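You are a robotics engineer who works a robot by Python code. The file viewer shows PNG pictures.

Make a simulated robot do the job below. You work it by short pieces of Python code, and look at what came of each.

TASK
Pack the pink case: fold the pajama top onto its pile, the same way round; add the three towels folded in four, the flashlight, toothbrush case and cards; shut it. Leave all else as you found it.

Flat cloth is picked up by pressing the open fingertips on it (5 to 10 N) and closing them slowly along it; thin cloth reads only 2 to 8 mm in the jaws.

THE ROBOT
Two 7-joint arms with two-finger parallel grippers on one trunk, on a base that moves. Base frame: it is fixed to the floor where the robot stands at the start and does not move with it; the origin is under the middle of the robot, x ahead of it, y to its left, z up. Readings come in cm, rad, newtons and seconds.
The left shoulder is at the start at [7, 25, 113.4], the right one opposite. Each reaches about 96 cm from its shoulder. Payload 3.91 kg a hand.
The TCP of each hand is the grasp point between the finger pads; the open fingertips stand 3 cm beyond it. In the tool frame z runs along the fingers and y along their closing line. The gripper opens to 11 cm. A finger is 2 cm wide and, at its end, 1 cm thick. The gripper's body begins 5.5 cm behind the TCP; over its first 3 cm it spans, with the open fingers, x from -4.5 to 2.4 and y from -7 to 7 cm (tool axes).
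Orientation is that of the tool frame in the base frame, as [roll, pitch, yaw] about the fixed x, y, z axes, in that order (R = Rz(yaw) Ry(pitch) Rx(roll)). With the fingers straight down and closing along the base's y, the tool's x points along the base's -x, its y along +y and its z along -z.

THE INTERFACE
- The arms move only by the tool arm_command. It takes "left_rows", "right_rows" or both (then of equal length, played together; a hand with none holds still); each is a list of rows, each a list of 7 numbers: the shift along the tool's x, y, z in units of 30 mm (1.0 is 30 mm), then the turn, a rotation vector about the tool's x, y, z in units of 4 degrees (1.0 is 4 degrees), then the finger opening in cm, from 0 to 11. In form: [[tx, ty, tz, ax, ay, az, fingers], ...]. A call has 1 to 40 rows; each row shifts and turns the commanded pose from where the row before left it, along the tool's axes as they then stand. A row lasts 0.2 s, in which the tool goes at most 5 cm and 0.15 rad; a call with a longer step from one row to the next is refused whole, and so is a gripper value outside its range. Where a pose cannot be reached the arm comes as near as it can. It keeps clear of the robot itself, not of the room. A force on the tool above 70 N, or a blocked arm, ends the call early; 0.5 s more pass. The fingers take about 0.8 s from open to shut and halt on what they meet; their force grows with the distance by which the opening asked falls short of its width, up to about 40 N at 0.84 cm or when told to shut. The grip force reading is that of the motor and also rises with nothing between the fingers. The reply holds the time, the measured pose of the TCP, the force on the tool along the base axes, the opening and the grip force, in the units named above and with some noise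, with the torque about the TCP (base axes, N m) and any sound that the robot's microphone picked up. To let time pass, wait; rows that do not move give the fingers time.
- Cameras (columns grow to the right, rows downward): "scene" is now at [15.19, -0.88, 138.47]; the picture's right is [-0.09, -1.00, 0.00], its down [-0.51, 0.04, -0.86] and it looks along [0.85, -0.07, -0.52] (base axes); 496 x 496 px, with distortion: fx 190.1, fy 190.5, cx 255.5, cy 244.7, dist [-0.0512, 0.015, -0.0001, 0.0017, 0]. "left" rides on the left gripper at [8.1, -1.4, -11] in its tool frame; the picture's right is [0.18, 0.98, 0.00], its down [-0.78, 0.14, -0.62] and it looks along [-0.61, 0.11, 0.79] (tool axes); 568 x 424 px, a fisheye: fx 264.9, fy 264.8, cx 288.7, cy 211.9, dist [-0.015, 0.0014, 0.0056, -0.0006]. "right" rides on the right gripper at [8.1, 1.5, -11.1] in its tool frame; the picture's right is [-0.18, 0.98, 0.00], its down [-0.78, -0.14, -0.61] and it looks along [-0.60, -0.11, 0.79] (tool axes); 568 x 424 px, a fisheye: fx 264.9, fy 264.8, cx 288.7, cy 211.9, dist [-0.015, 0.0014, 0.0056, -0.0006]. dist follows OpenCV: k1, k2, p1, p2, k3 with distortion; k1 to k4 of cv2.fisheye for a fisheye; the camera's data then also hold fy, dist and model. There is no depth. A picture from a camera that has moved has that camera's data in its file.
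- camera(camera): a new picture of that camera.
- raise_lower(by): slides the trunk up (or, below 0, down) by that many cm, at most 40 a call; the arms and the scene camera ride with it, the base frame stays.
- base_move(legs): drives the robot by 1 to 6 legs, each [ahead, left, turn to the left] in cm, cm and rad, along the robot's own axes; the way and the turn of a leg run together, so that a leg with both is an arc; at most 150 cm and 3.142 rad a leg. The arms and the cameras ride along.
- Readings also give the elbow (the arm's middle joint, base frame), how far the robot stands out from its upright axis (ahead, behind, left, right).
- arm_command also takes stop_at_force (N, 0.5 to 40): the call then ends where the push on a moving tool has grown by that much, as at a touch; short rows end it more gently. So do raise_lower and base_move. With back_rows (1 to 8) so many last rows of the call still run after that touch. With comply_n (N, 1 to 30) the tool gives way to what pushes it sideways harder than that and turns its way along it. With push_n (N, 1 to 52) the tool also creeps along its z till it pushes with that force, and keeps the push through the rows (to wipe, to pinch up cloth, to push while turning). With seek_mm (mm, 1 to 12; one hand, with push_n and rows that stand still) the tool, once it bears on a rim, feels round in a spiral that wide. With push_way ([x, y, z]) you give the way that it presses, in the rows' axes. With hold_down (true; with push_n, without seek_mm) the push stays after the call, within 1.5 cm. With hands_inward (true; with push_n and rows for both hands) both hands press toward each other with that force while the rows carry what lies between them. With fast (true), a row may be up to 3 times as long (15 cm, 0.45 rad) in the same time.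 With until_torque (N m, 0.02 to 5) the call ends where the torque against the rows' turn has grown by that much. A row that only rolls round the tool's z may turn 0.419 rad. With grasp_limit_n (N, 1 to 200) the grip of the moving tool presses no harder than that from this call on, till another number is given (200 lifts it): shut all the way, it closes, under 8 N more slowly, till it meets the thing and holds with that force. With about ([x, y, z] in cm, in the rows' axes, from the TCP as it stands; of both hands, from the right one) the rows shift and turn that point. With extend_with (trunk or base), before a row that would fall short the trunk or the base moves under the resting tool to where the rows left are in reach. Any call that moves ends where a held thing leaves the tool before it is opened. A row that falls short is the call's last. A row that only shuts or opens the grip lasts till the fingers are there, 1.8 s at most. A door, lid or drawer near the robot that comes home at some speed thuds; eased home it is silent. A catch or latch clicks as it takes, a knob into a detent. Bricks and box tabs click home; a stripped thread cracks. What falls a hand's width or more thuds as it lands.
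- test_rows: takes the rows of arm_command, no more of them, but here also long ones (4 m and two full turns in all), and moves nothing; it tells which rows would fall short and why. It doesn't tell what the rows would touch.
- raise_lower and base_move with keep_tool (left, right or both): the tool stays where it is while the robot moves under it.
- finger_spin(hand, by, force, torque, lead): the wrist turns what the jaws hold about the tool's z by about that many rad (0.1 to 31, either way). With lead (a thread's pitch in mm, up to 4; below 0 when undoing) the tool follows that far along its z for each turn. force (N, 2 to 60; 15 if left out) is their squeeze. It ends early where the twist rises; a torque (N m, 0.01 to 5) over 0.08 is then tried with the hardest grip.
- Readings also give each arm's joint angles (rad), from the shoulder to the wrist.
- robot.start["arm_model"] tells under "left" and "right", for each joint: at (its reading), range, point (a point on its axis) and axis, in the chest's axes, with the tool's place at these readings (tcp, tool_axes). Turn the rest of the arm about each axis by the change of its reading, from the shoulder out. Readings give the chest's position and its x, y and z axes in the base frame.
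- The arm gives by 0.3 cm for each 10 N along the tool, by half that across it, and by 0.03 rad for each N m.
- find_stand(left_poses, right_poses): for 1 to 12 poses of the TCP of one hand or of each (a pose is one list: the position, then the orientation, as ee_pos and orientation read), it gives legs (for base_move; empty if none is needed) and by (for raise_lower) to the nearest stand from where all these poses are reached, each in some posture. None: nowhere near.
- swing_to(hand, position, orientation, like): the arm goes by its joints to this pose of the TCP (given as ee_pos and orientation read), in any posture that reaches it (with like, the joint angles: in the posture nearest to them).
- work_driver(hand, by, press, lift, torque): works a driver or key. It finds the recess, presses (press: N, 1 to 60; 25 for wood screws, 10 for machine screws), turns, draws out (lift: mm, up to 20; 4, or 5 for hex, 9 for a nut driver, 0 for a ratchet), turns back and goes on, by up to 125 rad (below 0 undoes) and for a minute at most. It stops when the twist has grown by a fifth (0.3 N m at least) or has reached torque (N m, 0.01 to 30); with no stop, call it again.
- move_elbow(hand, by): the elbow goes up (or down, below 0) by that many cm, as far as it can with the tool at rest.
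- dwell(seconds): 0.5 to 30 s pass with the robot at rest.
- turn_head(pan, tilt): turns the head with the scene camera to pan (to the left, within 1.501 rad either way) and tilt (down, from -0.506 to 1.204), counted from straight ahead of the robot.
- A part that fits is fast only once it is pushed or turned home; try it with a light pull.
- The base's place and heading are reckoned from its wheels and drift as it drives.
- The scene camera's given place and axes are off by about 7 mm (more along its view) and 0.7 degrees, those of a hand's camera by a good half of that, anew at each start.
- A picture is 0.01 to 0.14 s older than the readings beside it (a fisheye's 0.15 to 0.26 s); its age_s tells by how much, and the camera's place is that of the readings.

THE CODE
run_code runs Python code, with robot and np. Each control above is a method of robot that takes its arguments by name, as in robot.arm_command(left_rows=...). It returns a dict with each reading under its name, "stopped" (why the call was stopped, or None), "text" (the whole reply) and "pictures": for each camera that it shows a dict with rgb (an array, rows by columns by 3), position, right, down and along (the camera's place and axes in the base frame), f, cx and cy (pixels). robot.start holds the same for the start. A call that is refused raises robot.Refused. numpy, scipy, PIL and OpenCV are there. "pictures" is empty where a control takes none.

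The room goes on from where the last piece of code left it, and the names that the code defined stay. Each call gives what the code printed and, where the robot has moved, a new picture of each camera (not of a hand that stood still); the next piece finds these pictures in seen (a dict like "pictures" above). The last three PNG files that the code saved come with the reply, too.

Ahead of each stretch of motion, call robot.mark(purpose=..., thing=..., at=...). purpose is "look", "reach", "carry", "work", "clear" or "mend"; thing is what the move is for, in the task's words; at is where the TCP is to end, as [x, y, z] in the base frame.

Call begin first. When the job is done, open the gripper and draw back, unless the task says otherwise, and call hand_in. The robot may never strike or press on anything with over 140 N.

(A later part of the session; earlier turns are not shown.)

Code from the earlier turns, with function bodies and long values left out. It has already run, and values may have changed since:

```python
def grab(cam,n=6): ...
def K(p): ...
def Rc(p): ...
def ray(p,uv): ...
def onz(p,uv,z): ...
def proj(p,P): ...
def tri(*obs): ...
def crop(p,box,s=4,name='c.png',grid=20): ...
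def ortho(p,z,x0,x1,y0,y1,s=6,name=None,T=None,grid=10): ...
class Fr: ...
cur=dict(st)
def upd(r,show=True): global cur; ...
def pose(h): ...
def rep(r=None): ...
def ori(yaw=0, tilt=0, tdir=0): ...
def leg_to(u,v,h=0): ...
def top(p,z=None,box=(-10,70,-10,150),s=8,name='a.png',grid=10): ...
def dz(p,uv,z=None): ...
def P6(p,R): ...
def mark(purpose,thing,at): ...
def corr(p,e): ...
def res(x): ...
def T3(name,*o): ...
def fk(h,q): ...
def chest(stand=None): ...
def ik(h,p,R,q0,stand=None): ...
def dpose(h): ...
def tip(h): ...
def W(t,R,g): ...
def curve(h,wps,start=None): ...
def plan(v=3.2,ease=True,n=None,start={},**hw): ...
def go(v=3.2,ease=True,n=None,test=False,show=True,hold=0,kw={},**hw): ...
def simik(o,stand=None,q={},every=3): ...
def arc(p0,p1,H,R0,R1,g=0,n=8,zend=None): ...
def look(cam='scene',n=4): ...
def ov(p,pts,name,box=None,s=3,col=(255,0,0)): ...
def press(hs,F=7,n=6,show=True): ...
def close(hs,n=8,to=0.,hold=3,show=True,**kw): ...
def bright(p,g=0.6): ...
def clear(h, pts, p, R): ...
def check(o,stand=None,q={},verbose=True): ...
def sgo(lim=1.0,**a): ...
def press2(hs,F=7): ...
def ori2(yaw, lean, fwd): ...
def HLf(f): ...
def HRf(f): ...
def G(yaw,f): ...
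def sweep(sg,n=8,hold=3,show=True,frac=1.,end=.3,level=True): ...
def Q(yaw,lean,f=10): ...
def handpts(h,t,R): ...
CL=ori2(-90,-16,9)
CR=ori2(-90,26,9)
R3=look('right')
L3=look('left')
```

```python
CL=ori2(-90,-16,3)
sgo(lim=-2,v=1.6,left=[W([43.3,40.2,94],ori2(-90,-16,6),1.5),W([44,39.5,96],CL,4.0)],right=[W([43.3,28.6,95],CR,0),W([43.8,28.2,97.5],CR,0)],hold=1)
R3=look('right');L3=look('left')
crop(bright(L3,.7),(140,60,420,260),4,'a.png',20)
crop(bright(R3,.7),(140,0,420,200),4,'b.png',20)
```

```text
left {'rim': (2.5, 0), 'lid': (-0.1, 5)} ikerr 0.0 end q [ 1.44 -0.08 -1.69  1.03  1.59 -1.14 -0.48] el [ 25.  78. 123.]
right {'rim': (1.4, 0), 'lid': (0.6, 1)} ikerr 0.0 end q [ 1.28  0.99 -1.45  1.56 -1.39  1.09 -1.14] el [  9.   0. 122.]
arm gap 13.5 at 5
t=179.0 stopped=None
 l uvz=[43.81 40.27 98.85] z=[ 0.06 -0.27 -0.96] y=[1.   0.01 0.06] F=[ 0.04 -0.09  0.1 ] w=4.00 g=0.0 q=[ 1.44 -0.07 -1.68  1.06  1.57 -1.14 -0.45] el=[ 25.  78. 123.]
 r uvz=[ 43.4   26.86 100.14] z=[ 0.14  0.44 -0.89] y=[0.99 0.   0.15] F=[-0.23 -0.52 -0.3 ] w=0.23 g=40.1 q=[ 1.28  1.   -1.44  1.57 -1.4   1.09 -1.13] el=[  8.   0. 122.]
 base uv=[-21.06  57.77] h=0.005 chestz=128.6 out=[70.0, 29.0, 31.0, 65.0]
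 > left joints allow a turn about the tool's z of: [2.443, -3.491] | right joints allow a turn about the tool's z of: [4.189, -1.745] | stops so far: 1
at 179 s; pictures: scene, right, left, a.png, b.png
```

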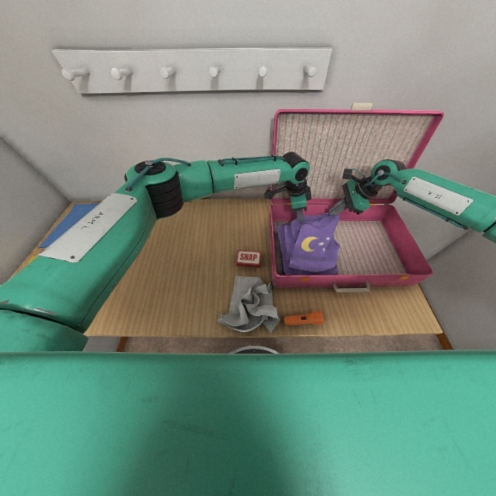

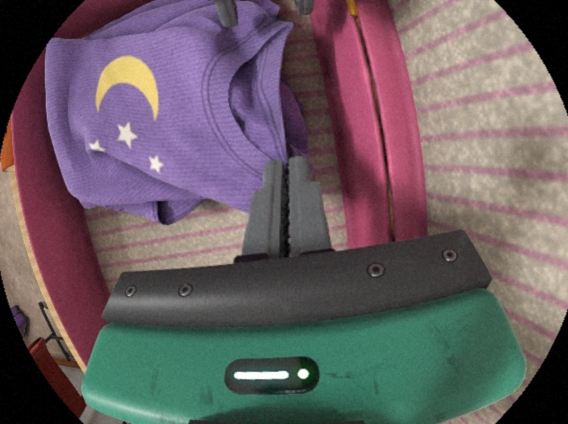

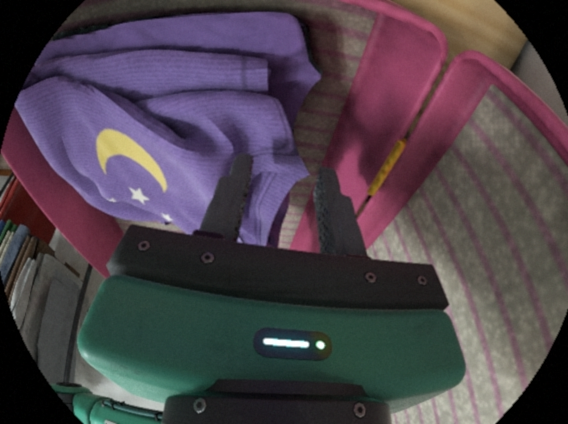

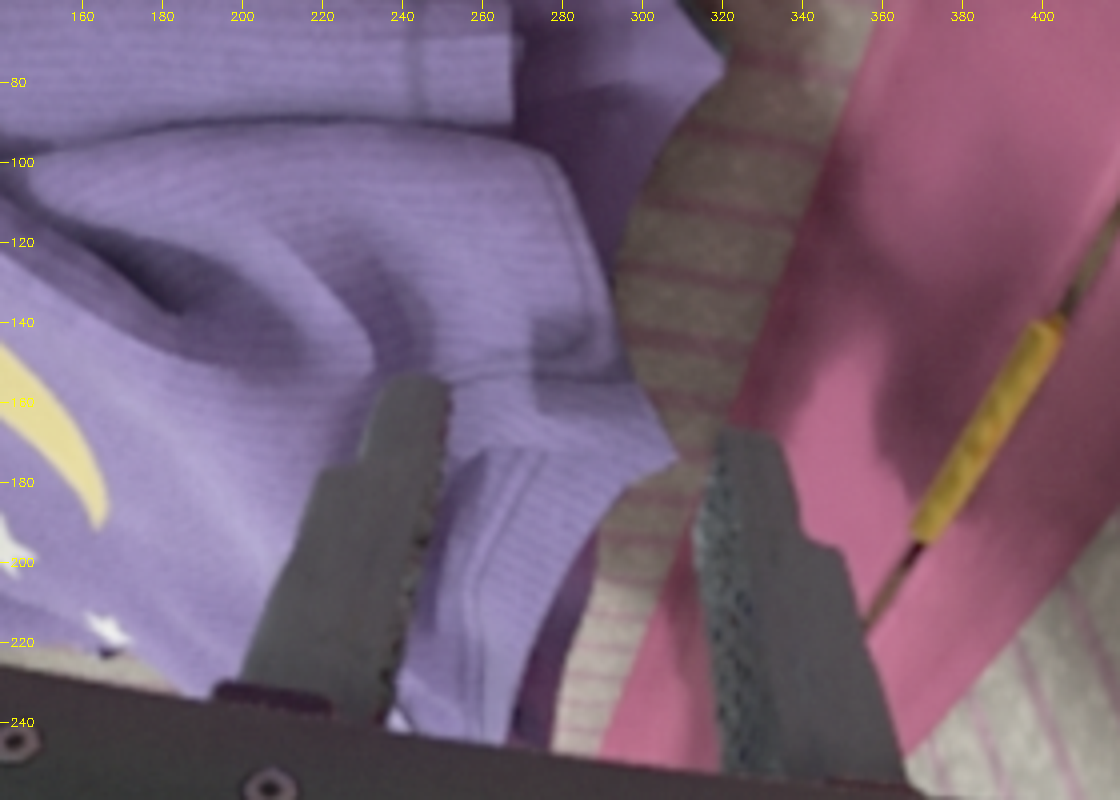

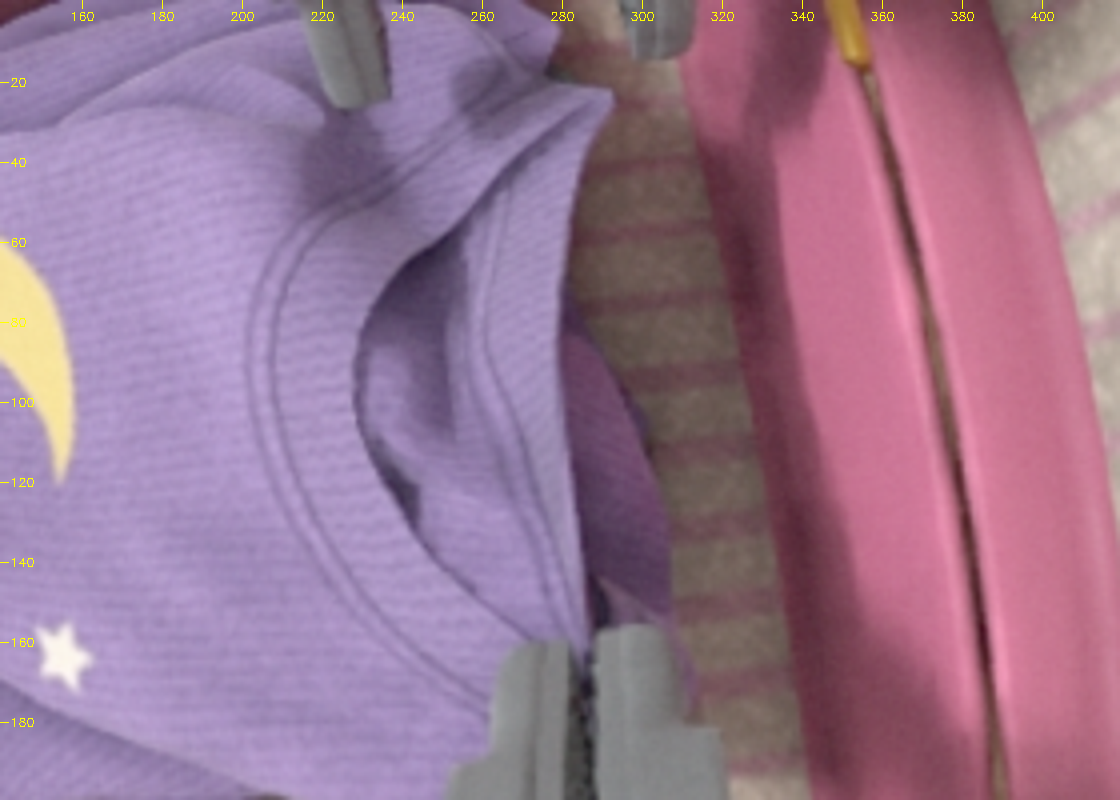

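```python
c=T3('L collar',(L3,(309,174)),(R3,(292.5,22.5)))
sgo(lim=-2,v=1.2,left=[W([c[0]-1.55,c[1]-.3,91.9],CL,4.0)],kw=dict(stop_at_force=7))
R3=look('right');L3=look('left')
crop(bright(L3,.7),(140,60,420,260),4,'a.png',20)
crop(bright(R3,.7),(140,0,420,200),4,'b.png',20)
```

```text
L collar [45.94 39.41 95.67] [0.22, 0.22]
left {'rim': (3.0, 6), 'lid': (-1.5, 6)} ikerr 0.0 end q [ 1.37 -0.11 -1.7   0.95  1.57 -1.1  -0.53] el [ 25.  76. 121.]
arm gap 13.5 at 0
t=181.3 stopped=None
 l uvz=[44.28 40.01 94.95] z=[ 0.05 -0.28 -0.96] y=[ 1.   -0.    0.05] F=[-0.35  0.08  3.6 ] w=4.00 g=0.5 q=[ 1.38 -0.1  -1.71  0.97  1.58 -1.1  -0.52] el=[ 25.  77. 121.]
 r uvz=[ 43.37  26.89 100.16] z=[ 0.14  0.44 -0.89] y=[0.99 0.   0.15] F=[-0.08 -0.35 -0.2 ] w=0.23 g=39.7 q=[ 1.28  1.   -1.44  1.57 -1.4   1.09 -1.13] el=[  9.   0. 122.]
 base uv=[-21.06  57.77] h=0.005 chestz=128.6 out=[71.0, 29.0, 31.0, 65.0]
 > left joints allow a turn about the tool's z of: [2.443, -3.491] | stops so far: 1
at 181 s; pictures: scene, left, a.png, b.png
```

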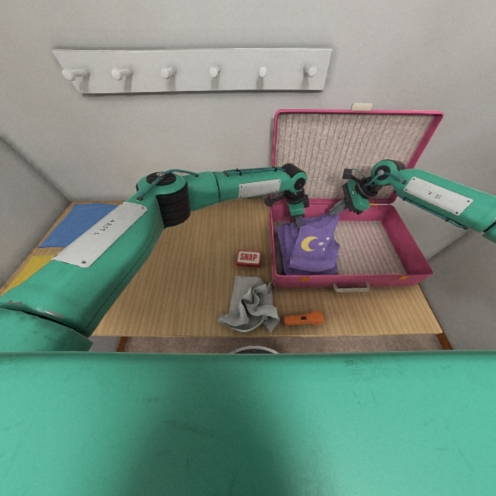

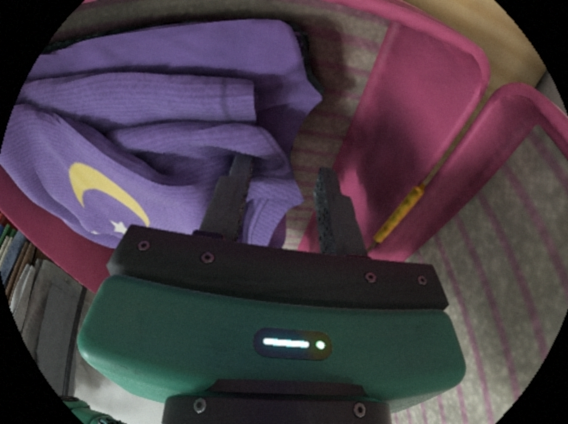

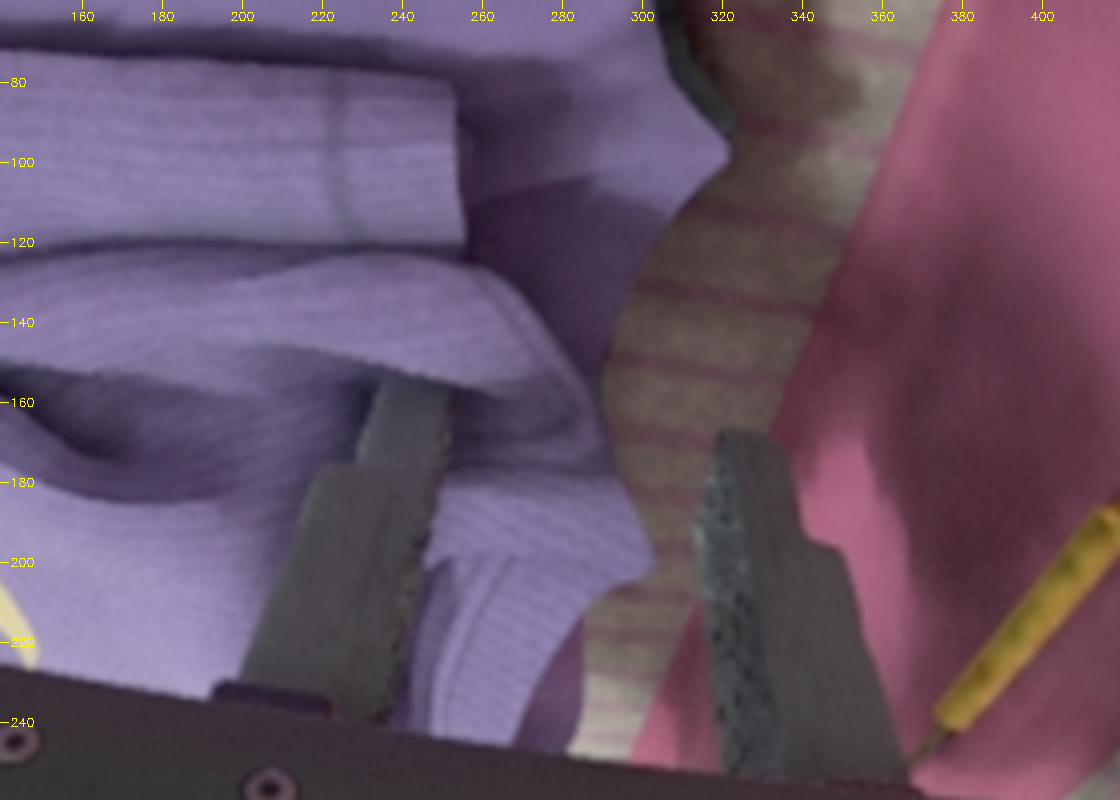

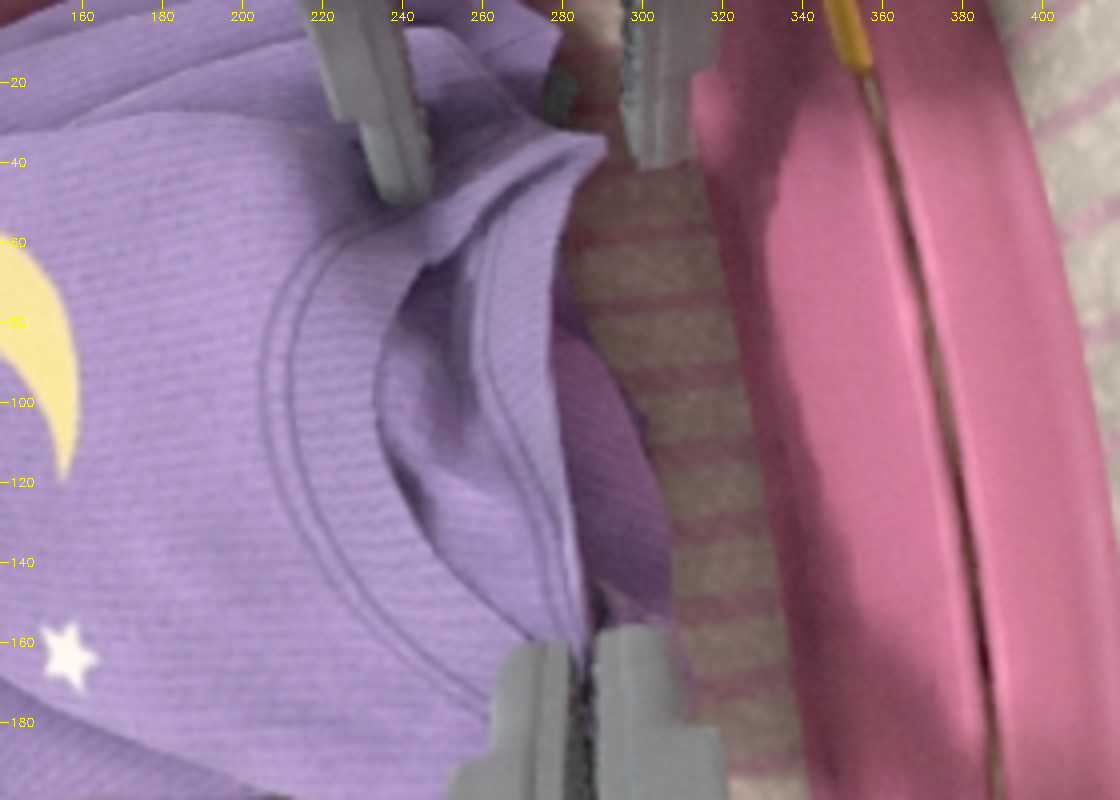

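```python
sweep({'left':-1},n=7,frac=.85,end=.5)
def CLf(f): return ori2(-90,-16,f)
def CRf(f): return ori2(-90,22,f)
if cur['left_gripper_width']>.12:
    sgo(lim=-2,v=2.2,left=[W([42,40,97],CLf(7),0),W([36,41.3,107],CLf(9),0),W([32,42,116],CLf(12),0)],right=[W([42,28.8,99],CRf(9),0),W([36,30,107],CRf(9),0),W([32,30.8,116],CRf(12),0)])
    S3=look(); crop(bright(S3,.7),(252,150,392,300),7,'a.png',10)
```

```text
t=183.6 stopped=None
 l uvz=[42.77 39.94 94.89] z=[ 0.05 -0.28 -0.96] y=[ 1.   -0.    0.05] F=[ 0.96 -0.27  1.7 ] w=0.23 g=40.3 q=[ 1.39 -0.08 -1.72  1.05  1.55 -1.09 -0.46] el=[ 25.  78. 121.]
 r uvz=[ 43.39  26.88 100.14] z=[ 0.14  0.44 -0.89] y=[0.99 0.   0.15] F=[-0.08 -0.35 -0.3 ] w=0.23 g=40.2 q=[ 1.28  1.   -1.44  1.57 -1.4   1.09 -1.13] el=[  9.   0. 122.]
 base uv=[-21.06  57.77] h=0.005 chestz=128.6 out=[69.0, 29.0, 31.0, 65.0]
 > left joints allow a turn about the tool's z of: [2.443, -3.491] | stops so far: 1
left {'rim': (3.1, 0), 'lid': (-0.0, 0)} ikerr 0.0 end q [ 1.77  0.11 -1.58  1.67  1.56 -1.28 -0.01] el [ 25.  85. 136.]
right {'rim': (5.9, 0), 'lid': (0.8, 0)} ikerr 0.0 end q [ 1.55  1.19 -1.34  2.05 -1.38  1.34 -0.74] el [  3.  -4. 129.]
arm gap 13.2 at 15
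t=187.9 stopped=None
 l uvz=[ 31.52  42.89 118.73] z=[ 0.2  -0.27 -0.94] y=[0.98 0.   0.21] F=[ 0.04 -0.09 -0.2 ] w=0.23 g=40.2 q=[ 1.78  0.11 -1.59  1.68  1.57 -1.27 -0.01] el=[ 25.  85. 137.]
 r uvz=[ 31.35  29.78 118.65] z=[ 0.2   0.37 -0.91] y=[ 0.98 -0.    0.21] F=[-0.23 -0.52 -0.4 ] w=0.23 g=40.3 q=[ 1.56  1.2  -1.34  2.07 -1.39  1.33 -0.73] el=[  2.  -4. 129.]
 base uv=[-21.06  57.77] h=0.005 chestz=128.6 out=[57.0, 29.0, 33.0, 70.0]
 > left joints allow a turn about the tool's z of: [2.967, -2.967] | right joints allow a turn about the tool's z of: [3.665, -2.269] | stops so far: 1
at 189 s; pictures: scene, right, left, a.png
```

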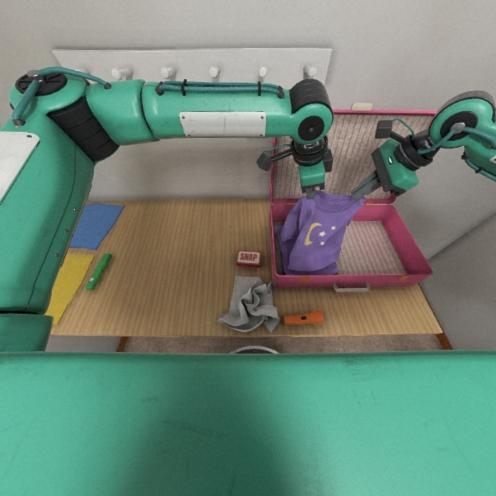

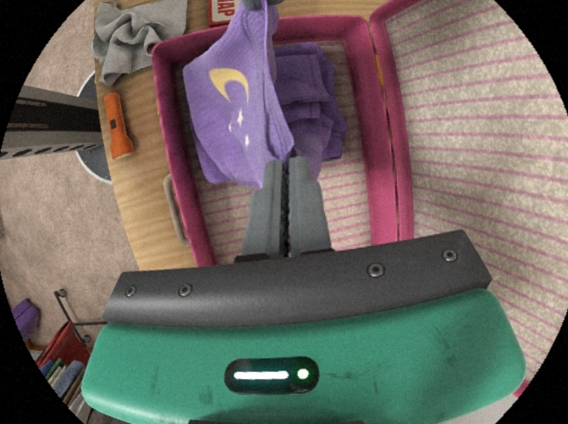

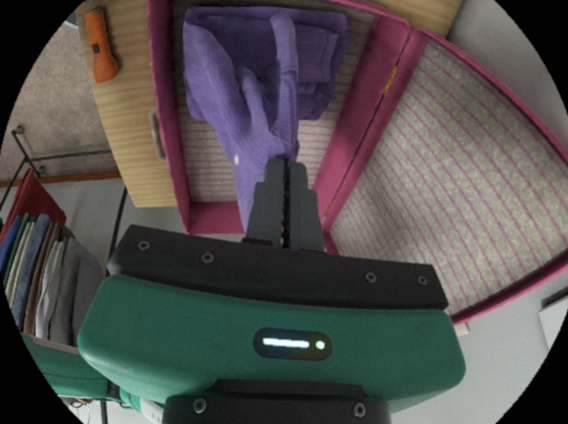

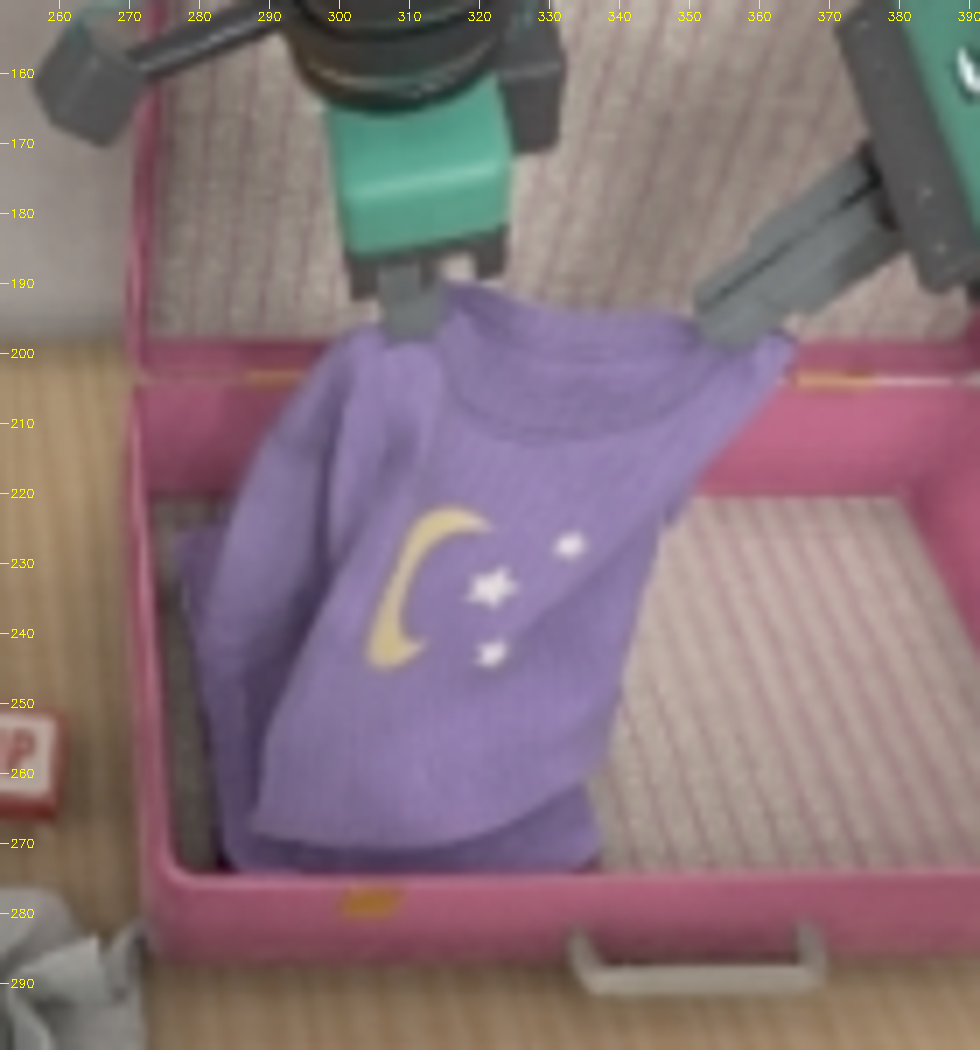

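```python
o1=plan(v=2.6,left=[W([34,43,128],CLf(18),0)],right=[W([34,31.8,128],CRf(18),0)]); m,g,out=check(o1)
qq={h:out[h][-1][0] for h in out}
stand=(-27,86,0,145.6)
dv=86-57.8
stt={'left':W([28,43+dv,145],CLf(18),0),'right':W([28,31.8+dv,145],CRf(18),0)}
pth=[(44,141,18),(49,135,22),(44,128,20),(34,118,18),(24,107,18),(14,97,20),(7,89.5,25)]
o2=plan(v=2.6,start=stt,left=[W([u,92,z],CLf(f),0) for u,z,f in pth],right=[W([u,80.8,z],CRf(f),0) for u,z,f in pth])
_=check(o2,stand,qq); _=simik(o2,stand,qq,every=6)
```

```text
left {} ikerr 0.0 end q [ 1.94  0.12 -1.48  1.59  1.65 -1.38 -0.1 ] el [ 23.  85. 143.]
right {} ikerr 0.0 end q [ 1.73  1.1  -1.25  1.95 -1.31  1.48 -0.71] el [  6.  -2. 132.]
arm gap 13.1 at 0
left {'desk': (6.8, 40)} ikerr 0.0 end q [ 0.8   0.61 -1.98  2.06  0.03 -1.11  0.34] el [  4. 132. 122.]
right {'desk': (5.6, 40)} ikerr 1.8 end q [-0.45  0.11 -0.35  2.04 -2.85  1.06 -1.41] el [-36.  57. 109.]
arm gap 13.2 at 34
l 0 [ 27.  72. 148.] [ 1.93  0.12 -1.49  1.58  1.65 -1.38 -0.1 ] e=0.0 el [ 17. 114. 160.]
l 6 [ 35.  87. 147.] [ 1.87  0.42 -1.49  1.63  1.66 -1.39 -0.37] e=0.0 el [ 16. 126. 157.]
l 12 [ 44.  93. 143.] [ 1.78  0.45 -1.52  1.4   1.64 -1.33 -0.65] e=0.0 el [ 16. 127. 154.]
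l 18 [ 43.  93. 130.] [ 1.63  0.51 -1.61  1.54  1.47 -1.15 -0.56] e=0.0 el [ 16. 129. 148.]
l 24 [ 32.  93. 120.] [ 1.5   0.61 -1.71  1.87  1.23 -1.06 -0.27] e=0.0 el [ 14. 132. 143.]
l 30 [ 22.  93. 108.] [ 1.28  0.64 -1.82  2.06  0.83 -1.03  0.01] e=0.0 el [ 12. 133. 136.]
l 36 [11. 93. 98.] [ 0.98  0.63 -1.93  2.11  0.32 -1.08  0.24] e=0.0 el [  7. 133. 126.]
l 40 [ 6. 93. 92.] [ 0.8   0.61 -1.98  2.06  0.03 -1.11  0.34] e=0.0 el [  4. 132. 122.]
r 0 [ 27.  59. 148.] [ 1.73  1.1  -1.25  1.95 -1.31  1.48 -0.72] e=0.0 el [ -1.  26. 149.]
r 6 [ 35.  73. 147.] [ 1.73  0.71 -1.33  1.74 -1.45  1.41 -0.56] e=0.0 el [ 11.  36. 151.]
r 12 [ 44.  80. 143.] [ 1.68  0.47 -1.38  1.41 -1.53  1.33 -0.68] e=0.0 el [ 16.  45. 150.]
r 18 [ 43.  80. 130.] [ 1.52  0.53 -1.47  1.54 -1.69  1.14 -0.62] e=0.0 el [ 15.  42. 144.]
r 24 [ 32.  80. 120.] [ 1.36  0.65 -1.56  1.87 -1.93  1.04 -0.36] e=0.0 el [ 12.  38. 139.]
r 30 [ 22.  80. 108.] [ 1.14  0.69 -1.67  2.05 -2.32  0.98 -0.11] e=0.0 el [  9.  37. 132.]
r 36 [11. 80. 98.] [ 0.82  0.7  -1.76  2.1  -2.84  0.98  0.09] e=0.0 el [  3.  37. 124.]
r 40 [ 6. 80. 92.] [-0.45  0.11 -0.35  2.04 -2.85  1.06 -1.41] e=1.8 el [-36.  57. 109.]
gap [13, 13, 13, 13, 13, 13, 13, 13, 13, 13, 13, 13, 13, 13, 13, 13, 13, 13, 13, 13, 13, 13, 13, 13, 13, 13, 13, 13, 13, 13, 13, 13, 13, 13, 13, 13, 13, 13, 13, 13, 13]
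at 189 s; pictures: none, as the robot has not moved
```

```python
mark('mend','pajama top',[44,93,143])
sgo(v=2.8,left=[W([34,43,128],CLf(16),0)],right=[W([34,31.8,128],CRf(16),0)],show=False)
upd(robot.raise_lower(by=17),False)
upd(robot.base_move(legs=[leg_to(-27,86)]),False)
sgo(v=2.6,left=[W([36,85,144],CLf(16),0),W([46,92,139],CLf(18),0)],right=[W([36,73.8,144],CRf(16),0),W([46,80.8,139],CRf(18),0)])
S3=look(); crop(bright(S3,.7),(170,100,340,300),5,'a.png',10)
```

```text
left {} ikerr 0.0 end q [ 1.93  0.12 -1.48  1.56  1.68 -1.4  -0.12] el [ 23.  85. 143.]
right {} ikerr 0.0 end q [ 1.74  1.09 -1.25  1.93 -1.29  1.51 -0.71] el [  6.  -2. 132.]
arm gap 13.1 at 0
left {} ikerr 0.0 end q [ 1.77  0.43 -1.53  1.35  1.64 -1.33 -0.68] el [ 16. 126. 153.]
right {} ikerr 0.0 end q [ 1.67  0.47 -1.4   1.37 -1.52  1.31 -0.72] el [ 16.  45. 150.]
arm gap 13.1 at 0
t=200.9 stopped=None
 l uvz=[ 45.12  92.34 141.73] z=[ 0.3  -0.27 -0.92] y=[ 0.95 -0.    0.31] F=[-0.19 -0.07 -0.3 ] w=0.23 g=40.5 q=[ 1.77  0.44 -1.52  1.38  1.63 -1.33 -0.66] el=[ 16. 126. 153.]
 r uvz=[ 45.17  79.22 141.64] z=[ 0.29  0.38 -0.88] y=[0.95 0.   0.31] F=[-0.3  -0.33 -0.4 ] w=0.23 g=39.2 q=[ 1.68  0.48 -1.39  1.4  -1.53  1.32 -0.7 ] el=[ 16.  44. 150.]
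 base uv=[-27.18  85.99] h=0.002 chestz=145.4 out=[76.0, 29.0, 48.0, 50.0]
 > left joints allow a turn about the tool's z of: [2.269, -3.665] | right joints allow a turn about the tool's z of: [3.665, -2.269] | stops so far: 1
at 202 s; pictures: scene, right, left, a.png
```

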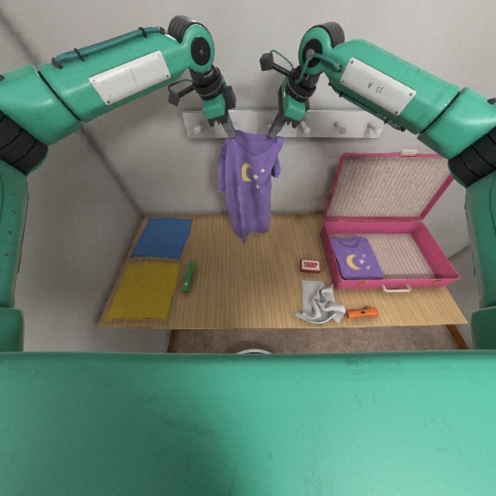

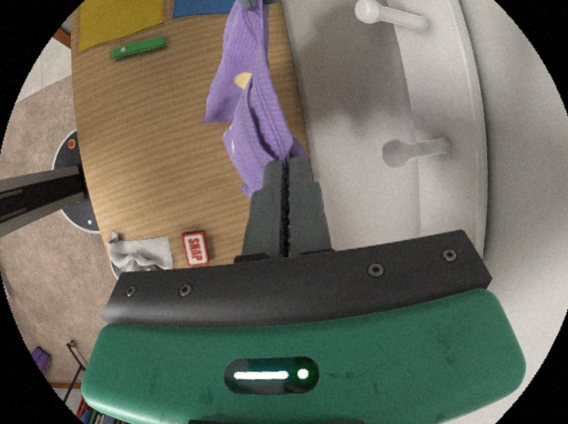

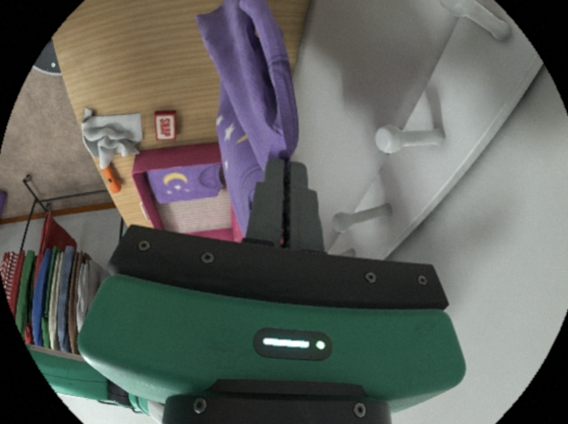

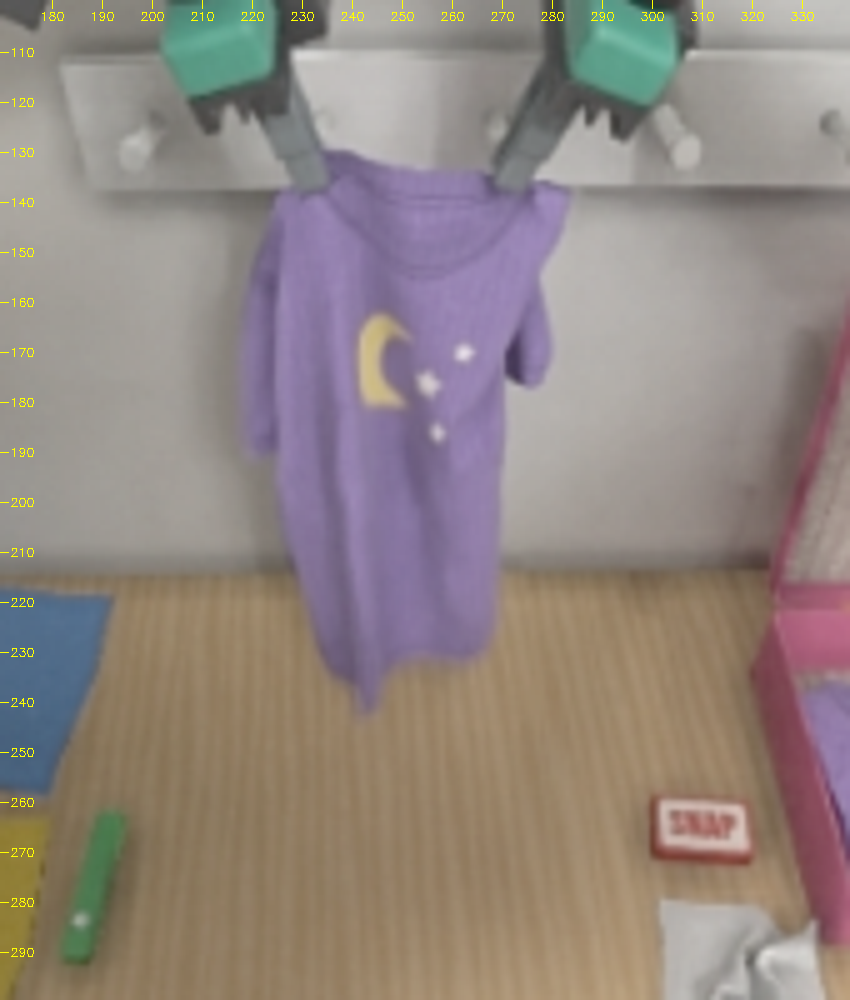

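```python
pth=[(49.5,136.5,20),(50.5,133.3,22),(46,130,20),(36,121,16),(26,110.5,12),(16,100,10),(9,93,10),(5.5,89.3,10)]
wl=[W([u,91.7,z],ori2(-90,-16,f),0) for u,z,f in pth]; wr=[W([u,80.5,z],ori2(-90,22,f),0) for u,z,f in pth]
sgo(v=2.6,left=wl,right=wr)
S3=look(); _=top(bright(S3),box=(-5,65,60,115),s=13,name='a.png',grid=5)
```

```text
left {} ikerr 0.0 end q [ 0.89  0.6  -1.96  2.05  0.41 -1.01  0.24] el [  6. 132. 123.]
right {'desk': (7.8, 29)} ikerr 0.0 end q [ 0.75  0.68 -1.81  2.04 -2.75  0.91  0.1 ] el [  2.  37. 122.]
arm gap 13.1 at 0
t=210.0 stopped=None
 l uvz=[ 4.99 92.44 92.12] z=[ 0.17 -0.28 -0.94] y=[0.98 0.   0.18] F=[ 0.26 -0.12  0.1 ] w=0.23 g=39.5 q=[ 0.9   0.6  -1.98  2.05  0.4  -1.    0.26] el=[  6. 132. 124.]
 r uvz=[ 4.91 79.63 92.13] z=[ 0.16  0.38 -0.91] y=[ 0.98 -0.    0.17] F=[-0.08 -0.35  0.2 ] w=0.23 g=40.0 q=[ 0.76  0.68 -1.83  2.05 -2.76  0.91  0.12] el=[  2.  37. 122.]
 base uv=[-27.17  85.99] h=0.002 chestz=145.5 out=[41.0, 29.0, 54.0, 56.0]
 > left joints allow a turn about the tool's z of: [3.84, -4.363] | right joints allow a turn about the tool's z of: [4.014, -3.491] | stops so far: 1
at 210 s; pictures: scene, right, left, a.png
```

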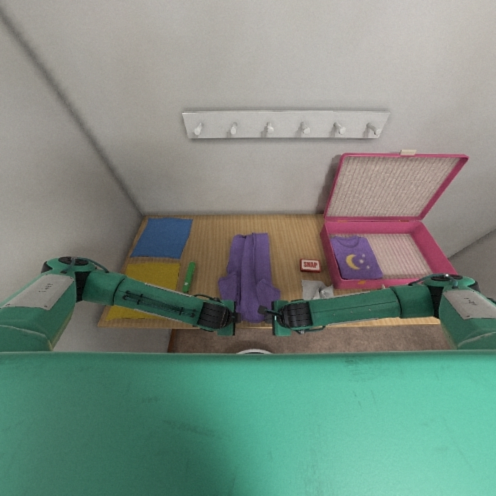

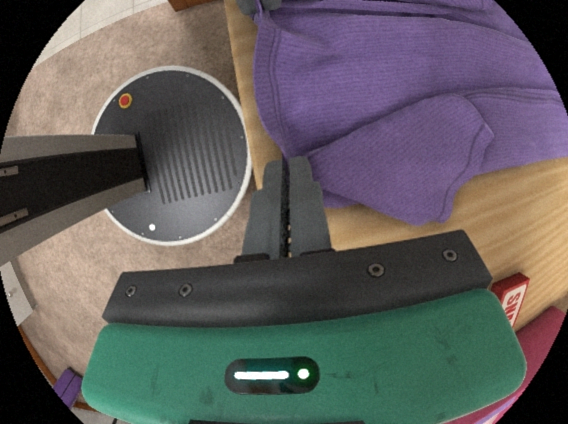

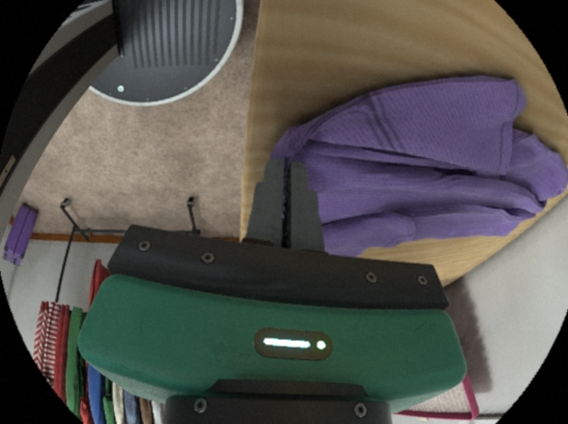

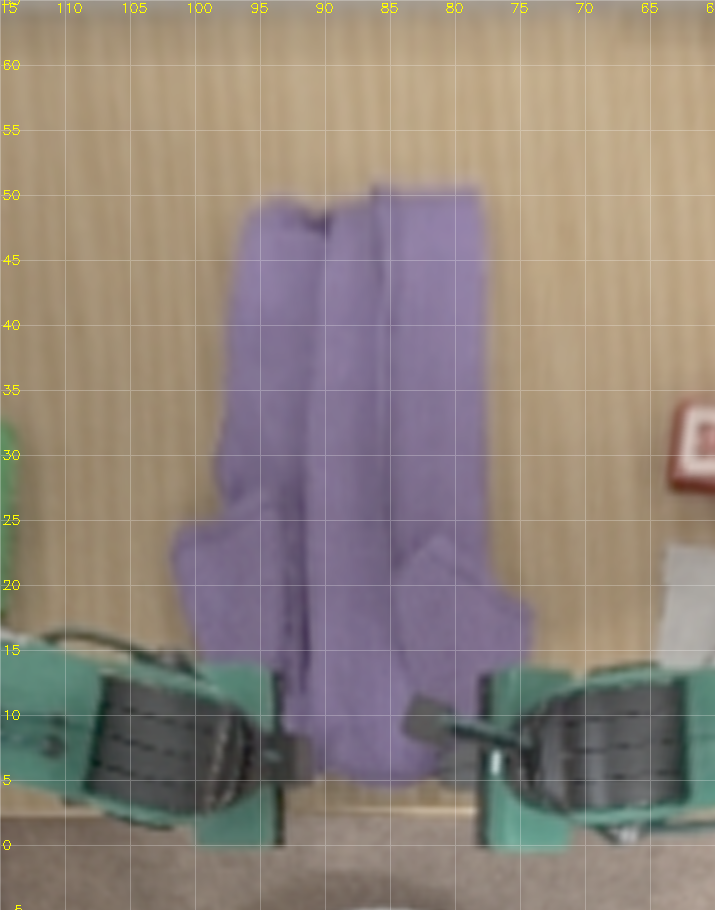

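```python
go(v=1.5,left=[W([5.3,91.7,88.2],ori2(-90,-16,10),0)],right=[W([5.3,80.5,88.2],ori2(-90,22,10),0)],show=False)
close(['left','right'],n=2,to=2.4,hold=1,show=False)
sgo(v=3.4,left=[W([4.3,92,92],ori2(-90,-16,10),2.4),W([9,96,104],ori2(-80,-8,5),3),W([17,100,114],ori2(-70,0,0),3)],right=[W([4.3,80,92],ori2(-90,22,10),2.4),W([9,75,104],ori2(-80,10,5),3),W([17,68,114],ori2(-70,0,0),3)],show=False)
upd(robot.raise_lower(by=-14),False)
upd(robot.base_move(legs=[leg_to(-22,85)]))
S3=look(n=8);L3=look('left');R3=look('right'); _=top(bright(S3),87.3,box=(-5,65,60,115),s=14,name='a.png',grid=5)
_=top(bright(L3),87.3,box=(-5,65,60,115),s=14,name='b.png',grid=5)
_=top(bright(R3),87.3,box=(-5,65,60,115),s=14,name='c.png',grid=5)
```

```text
left {'lwall': (7.2, 10)} ikerr 0.0 end q [ 1.39  0.73 -1.65  2.16  1.35 -1.48  0.22] el [ 10. 136. 140.]
right {'desk': (6.6, 0)} ikerr 0.0 end q [ 1.41  0.84 -1.67  2.19 -1.79  1.45 -0.56] el [  8.  32. 141.]
arm gap 13.1 at 0
t=229.7 stopped=None
 l uvz=[ 21.93  98.93 102.96] z=[ 0.01  0.   -1.  ] y=[0.94 0.34 0.01] F=[-0.06 -0.13  0.2 ] w=3.01 g=0.0 q=[ 1.41  0.73 -1.67  2.18  1.34 -1.47  0.24] el=[ 15. 135. 126.]
 r uvz=[ 22.02  66.81 103.01] z=[-0.  0. -1.] y=[ 0.94  0.34 -0.  ] F=[-0.21 -0.29 -0.3 ] w=3.04 g=0.1 q=[ 1.43  0.85 -1.7   2.2  -1.78  1.44 -0.55] el=[ 13.  31. 127.]
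 base uv=[-21.97  85.04] h=-0.002 chestz=131.5 out=[50.0, 29.0, 58.0, 61.0]
 > stops so far: 1
at 230 s; pictures: scene, right, left, a.png, b.png, c.png
```

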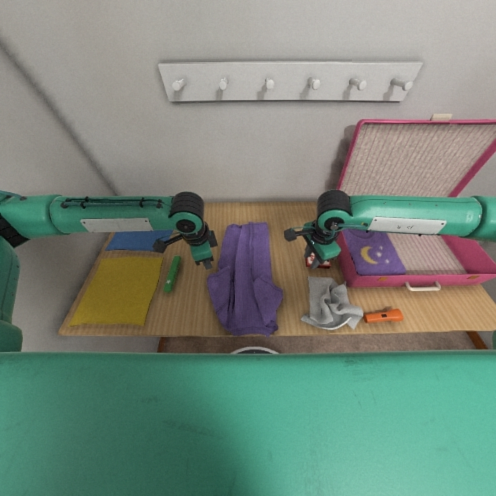

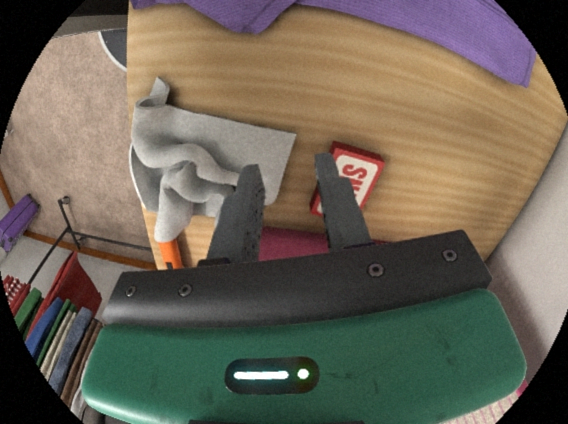

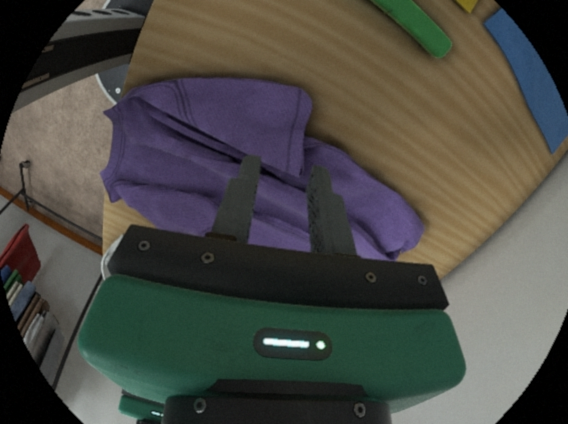

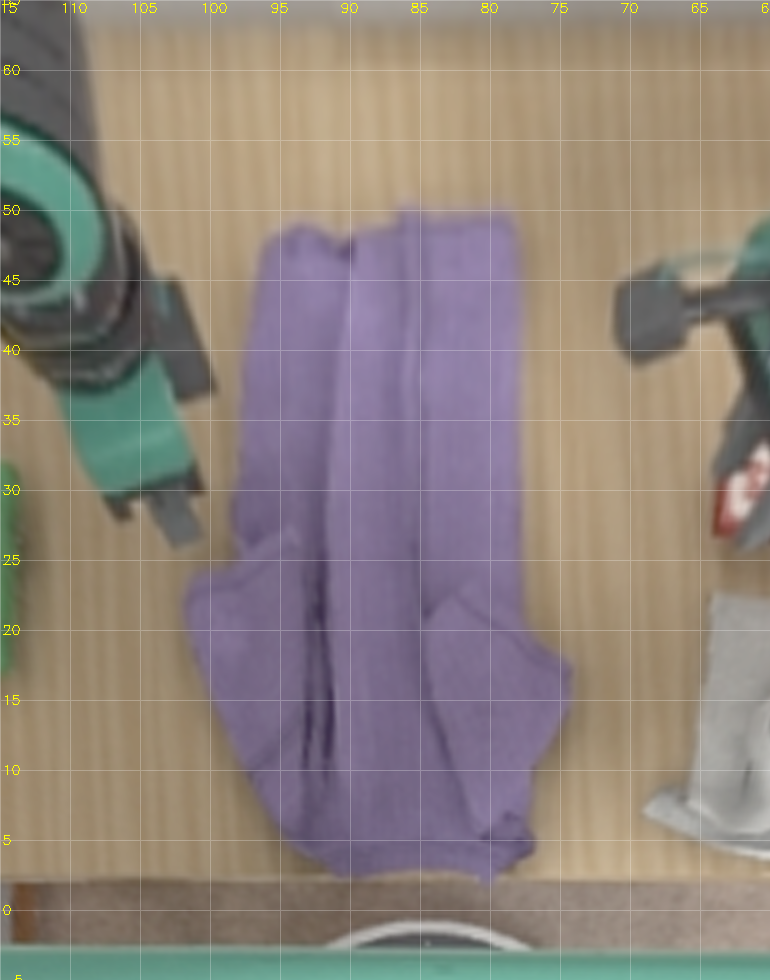

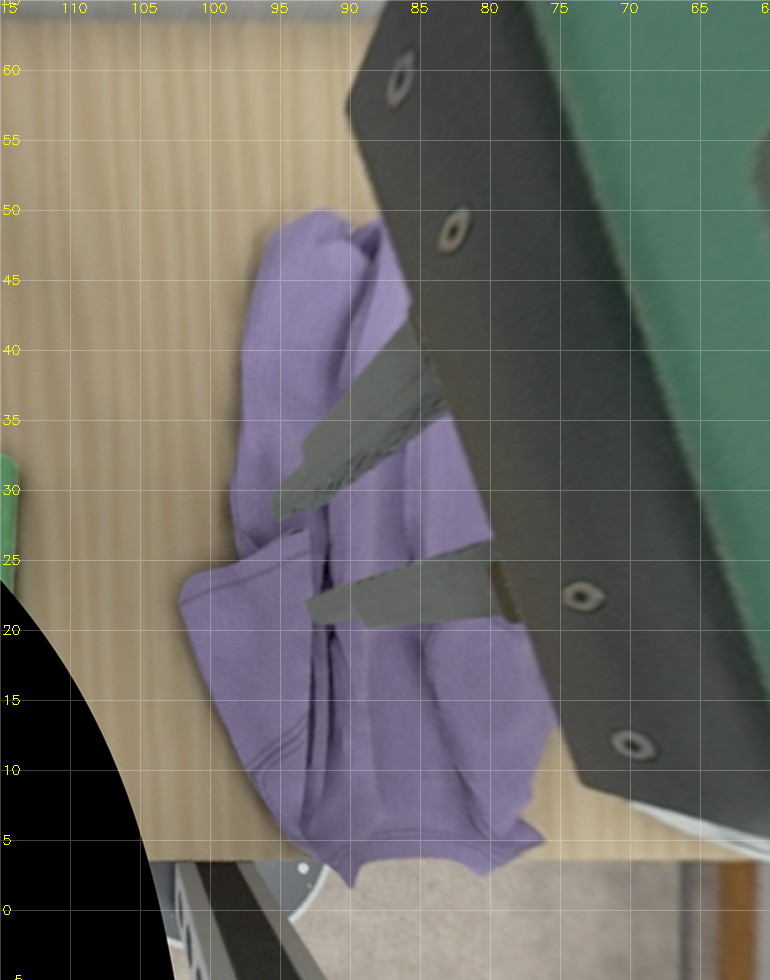

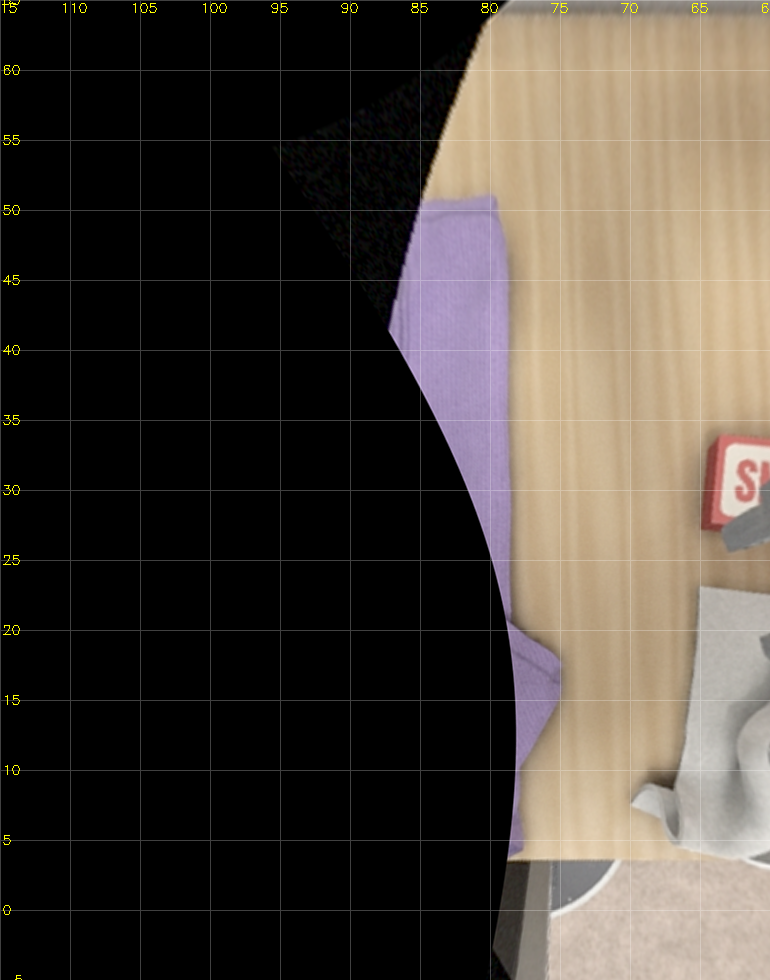

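```python
mark('mend','pajama top',[46,96,95])
AL=ori(0,3,-90); AR=ori(-71,3,199)
sgo(v=3,left=[W([34,100,100],ori(-35,0,-90),4),W([42,98,98],ori(-8,2,-90),4),W([45,95.5,93],AL,4)],right=[W([19,78,99],ori(-70),3.4),W([20,93,97],ori(-70),3.4),W([22.9,99.8,92],AR,3.4)])
L3=look('left');R3=look('right')
crop(bright(L3,.7),(100,0,460,260),3.4,'a.png',20)
_=top(bright(R3),87.3,box=(5,35,80,110),s=28,name='c.png',grid=5)
```

```text
left {} ikerr 0.0 end q [ 1.31  0.41 -1.58  1.3   1.4  -1.36  0.9 ] el [ 21. 124. 122.]
right {} ikerr 0.0 end q [ 1.28 -0.04 -1.71  1.51 -1.81  1.45 -0.31] el [ 23.  64. 120.]
arm gap 14.1 at 17
t=233.6 stopped=None
 l uvz=[45.04 95.68 96.04] z=[-0.   -0.05 -1.  ] y=[-0.    1.   -0.05] F=[-0.15 -0.16  0.5 ] w=3.91 g=0.1 q=[ 1.31  0.42 -1.57  1.32  1.39 -1.36  0.92] el=[ 21. 124. 122.]
 r uvz=[23.11 99.99 94.94] z=[-0.05 -0.02 -1.  ] y=[ 0.95  0.32 -0.05] F=[-0.17 -0.39 -0.6 ] w=3.33 g=0.1 q=[ 1.28 -0.04 -1.71  1.52 -1.81  1.45 -0.3 ] el=[ 23.  64. 120.]
 base uv=[-21.99  85.04] h=-0.002 chestz=131.4 out=[73.0, 29.0, 47.0, 31.0]
 > left joints allow a turn about the tool's z of: [3.84, -2.094] | right joints allow a turn about the tool's z of: [3.665, -2.618] | stops so far: 1
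at 234 s; pictures: scene, right, left, a.png, c.png
```

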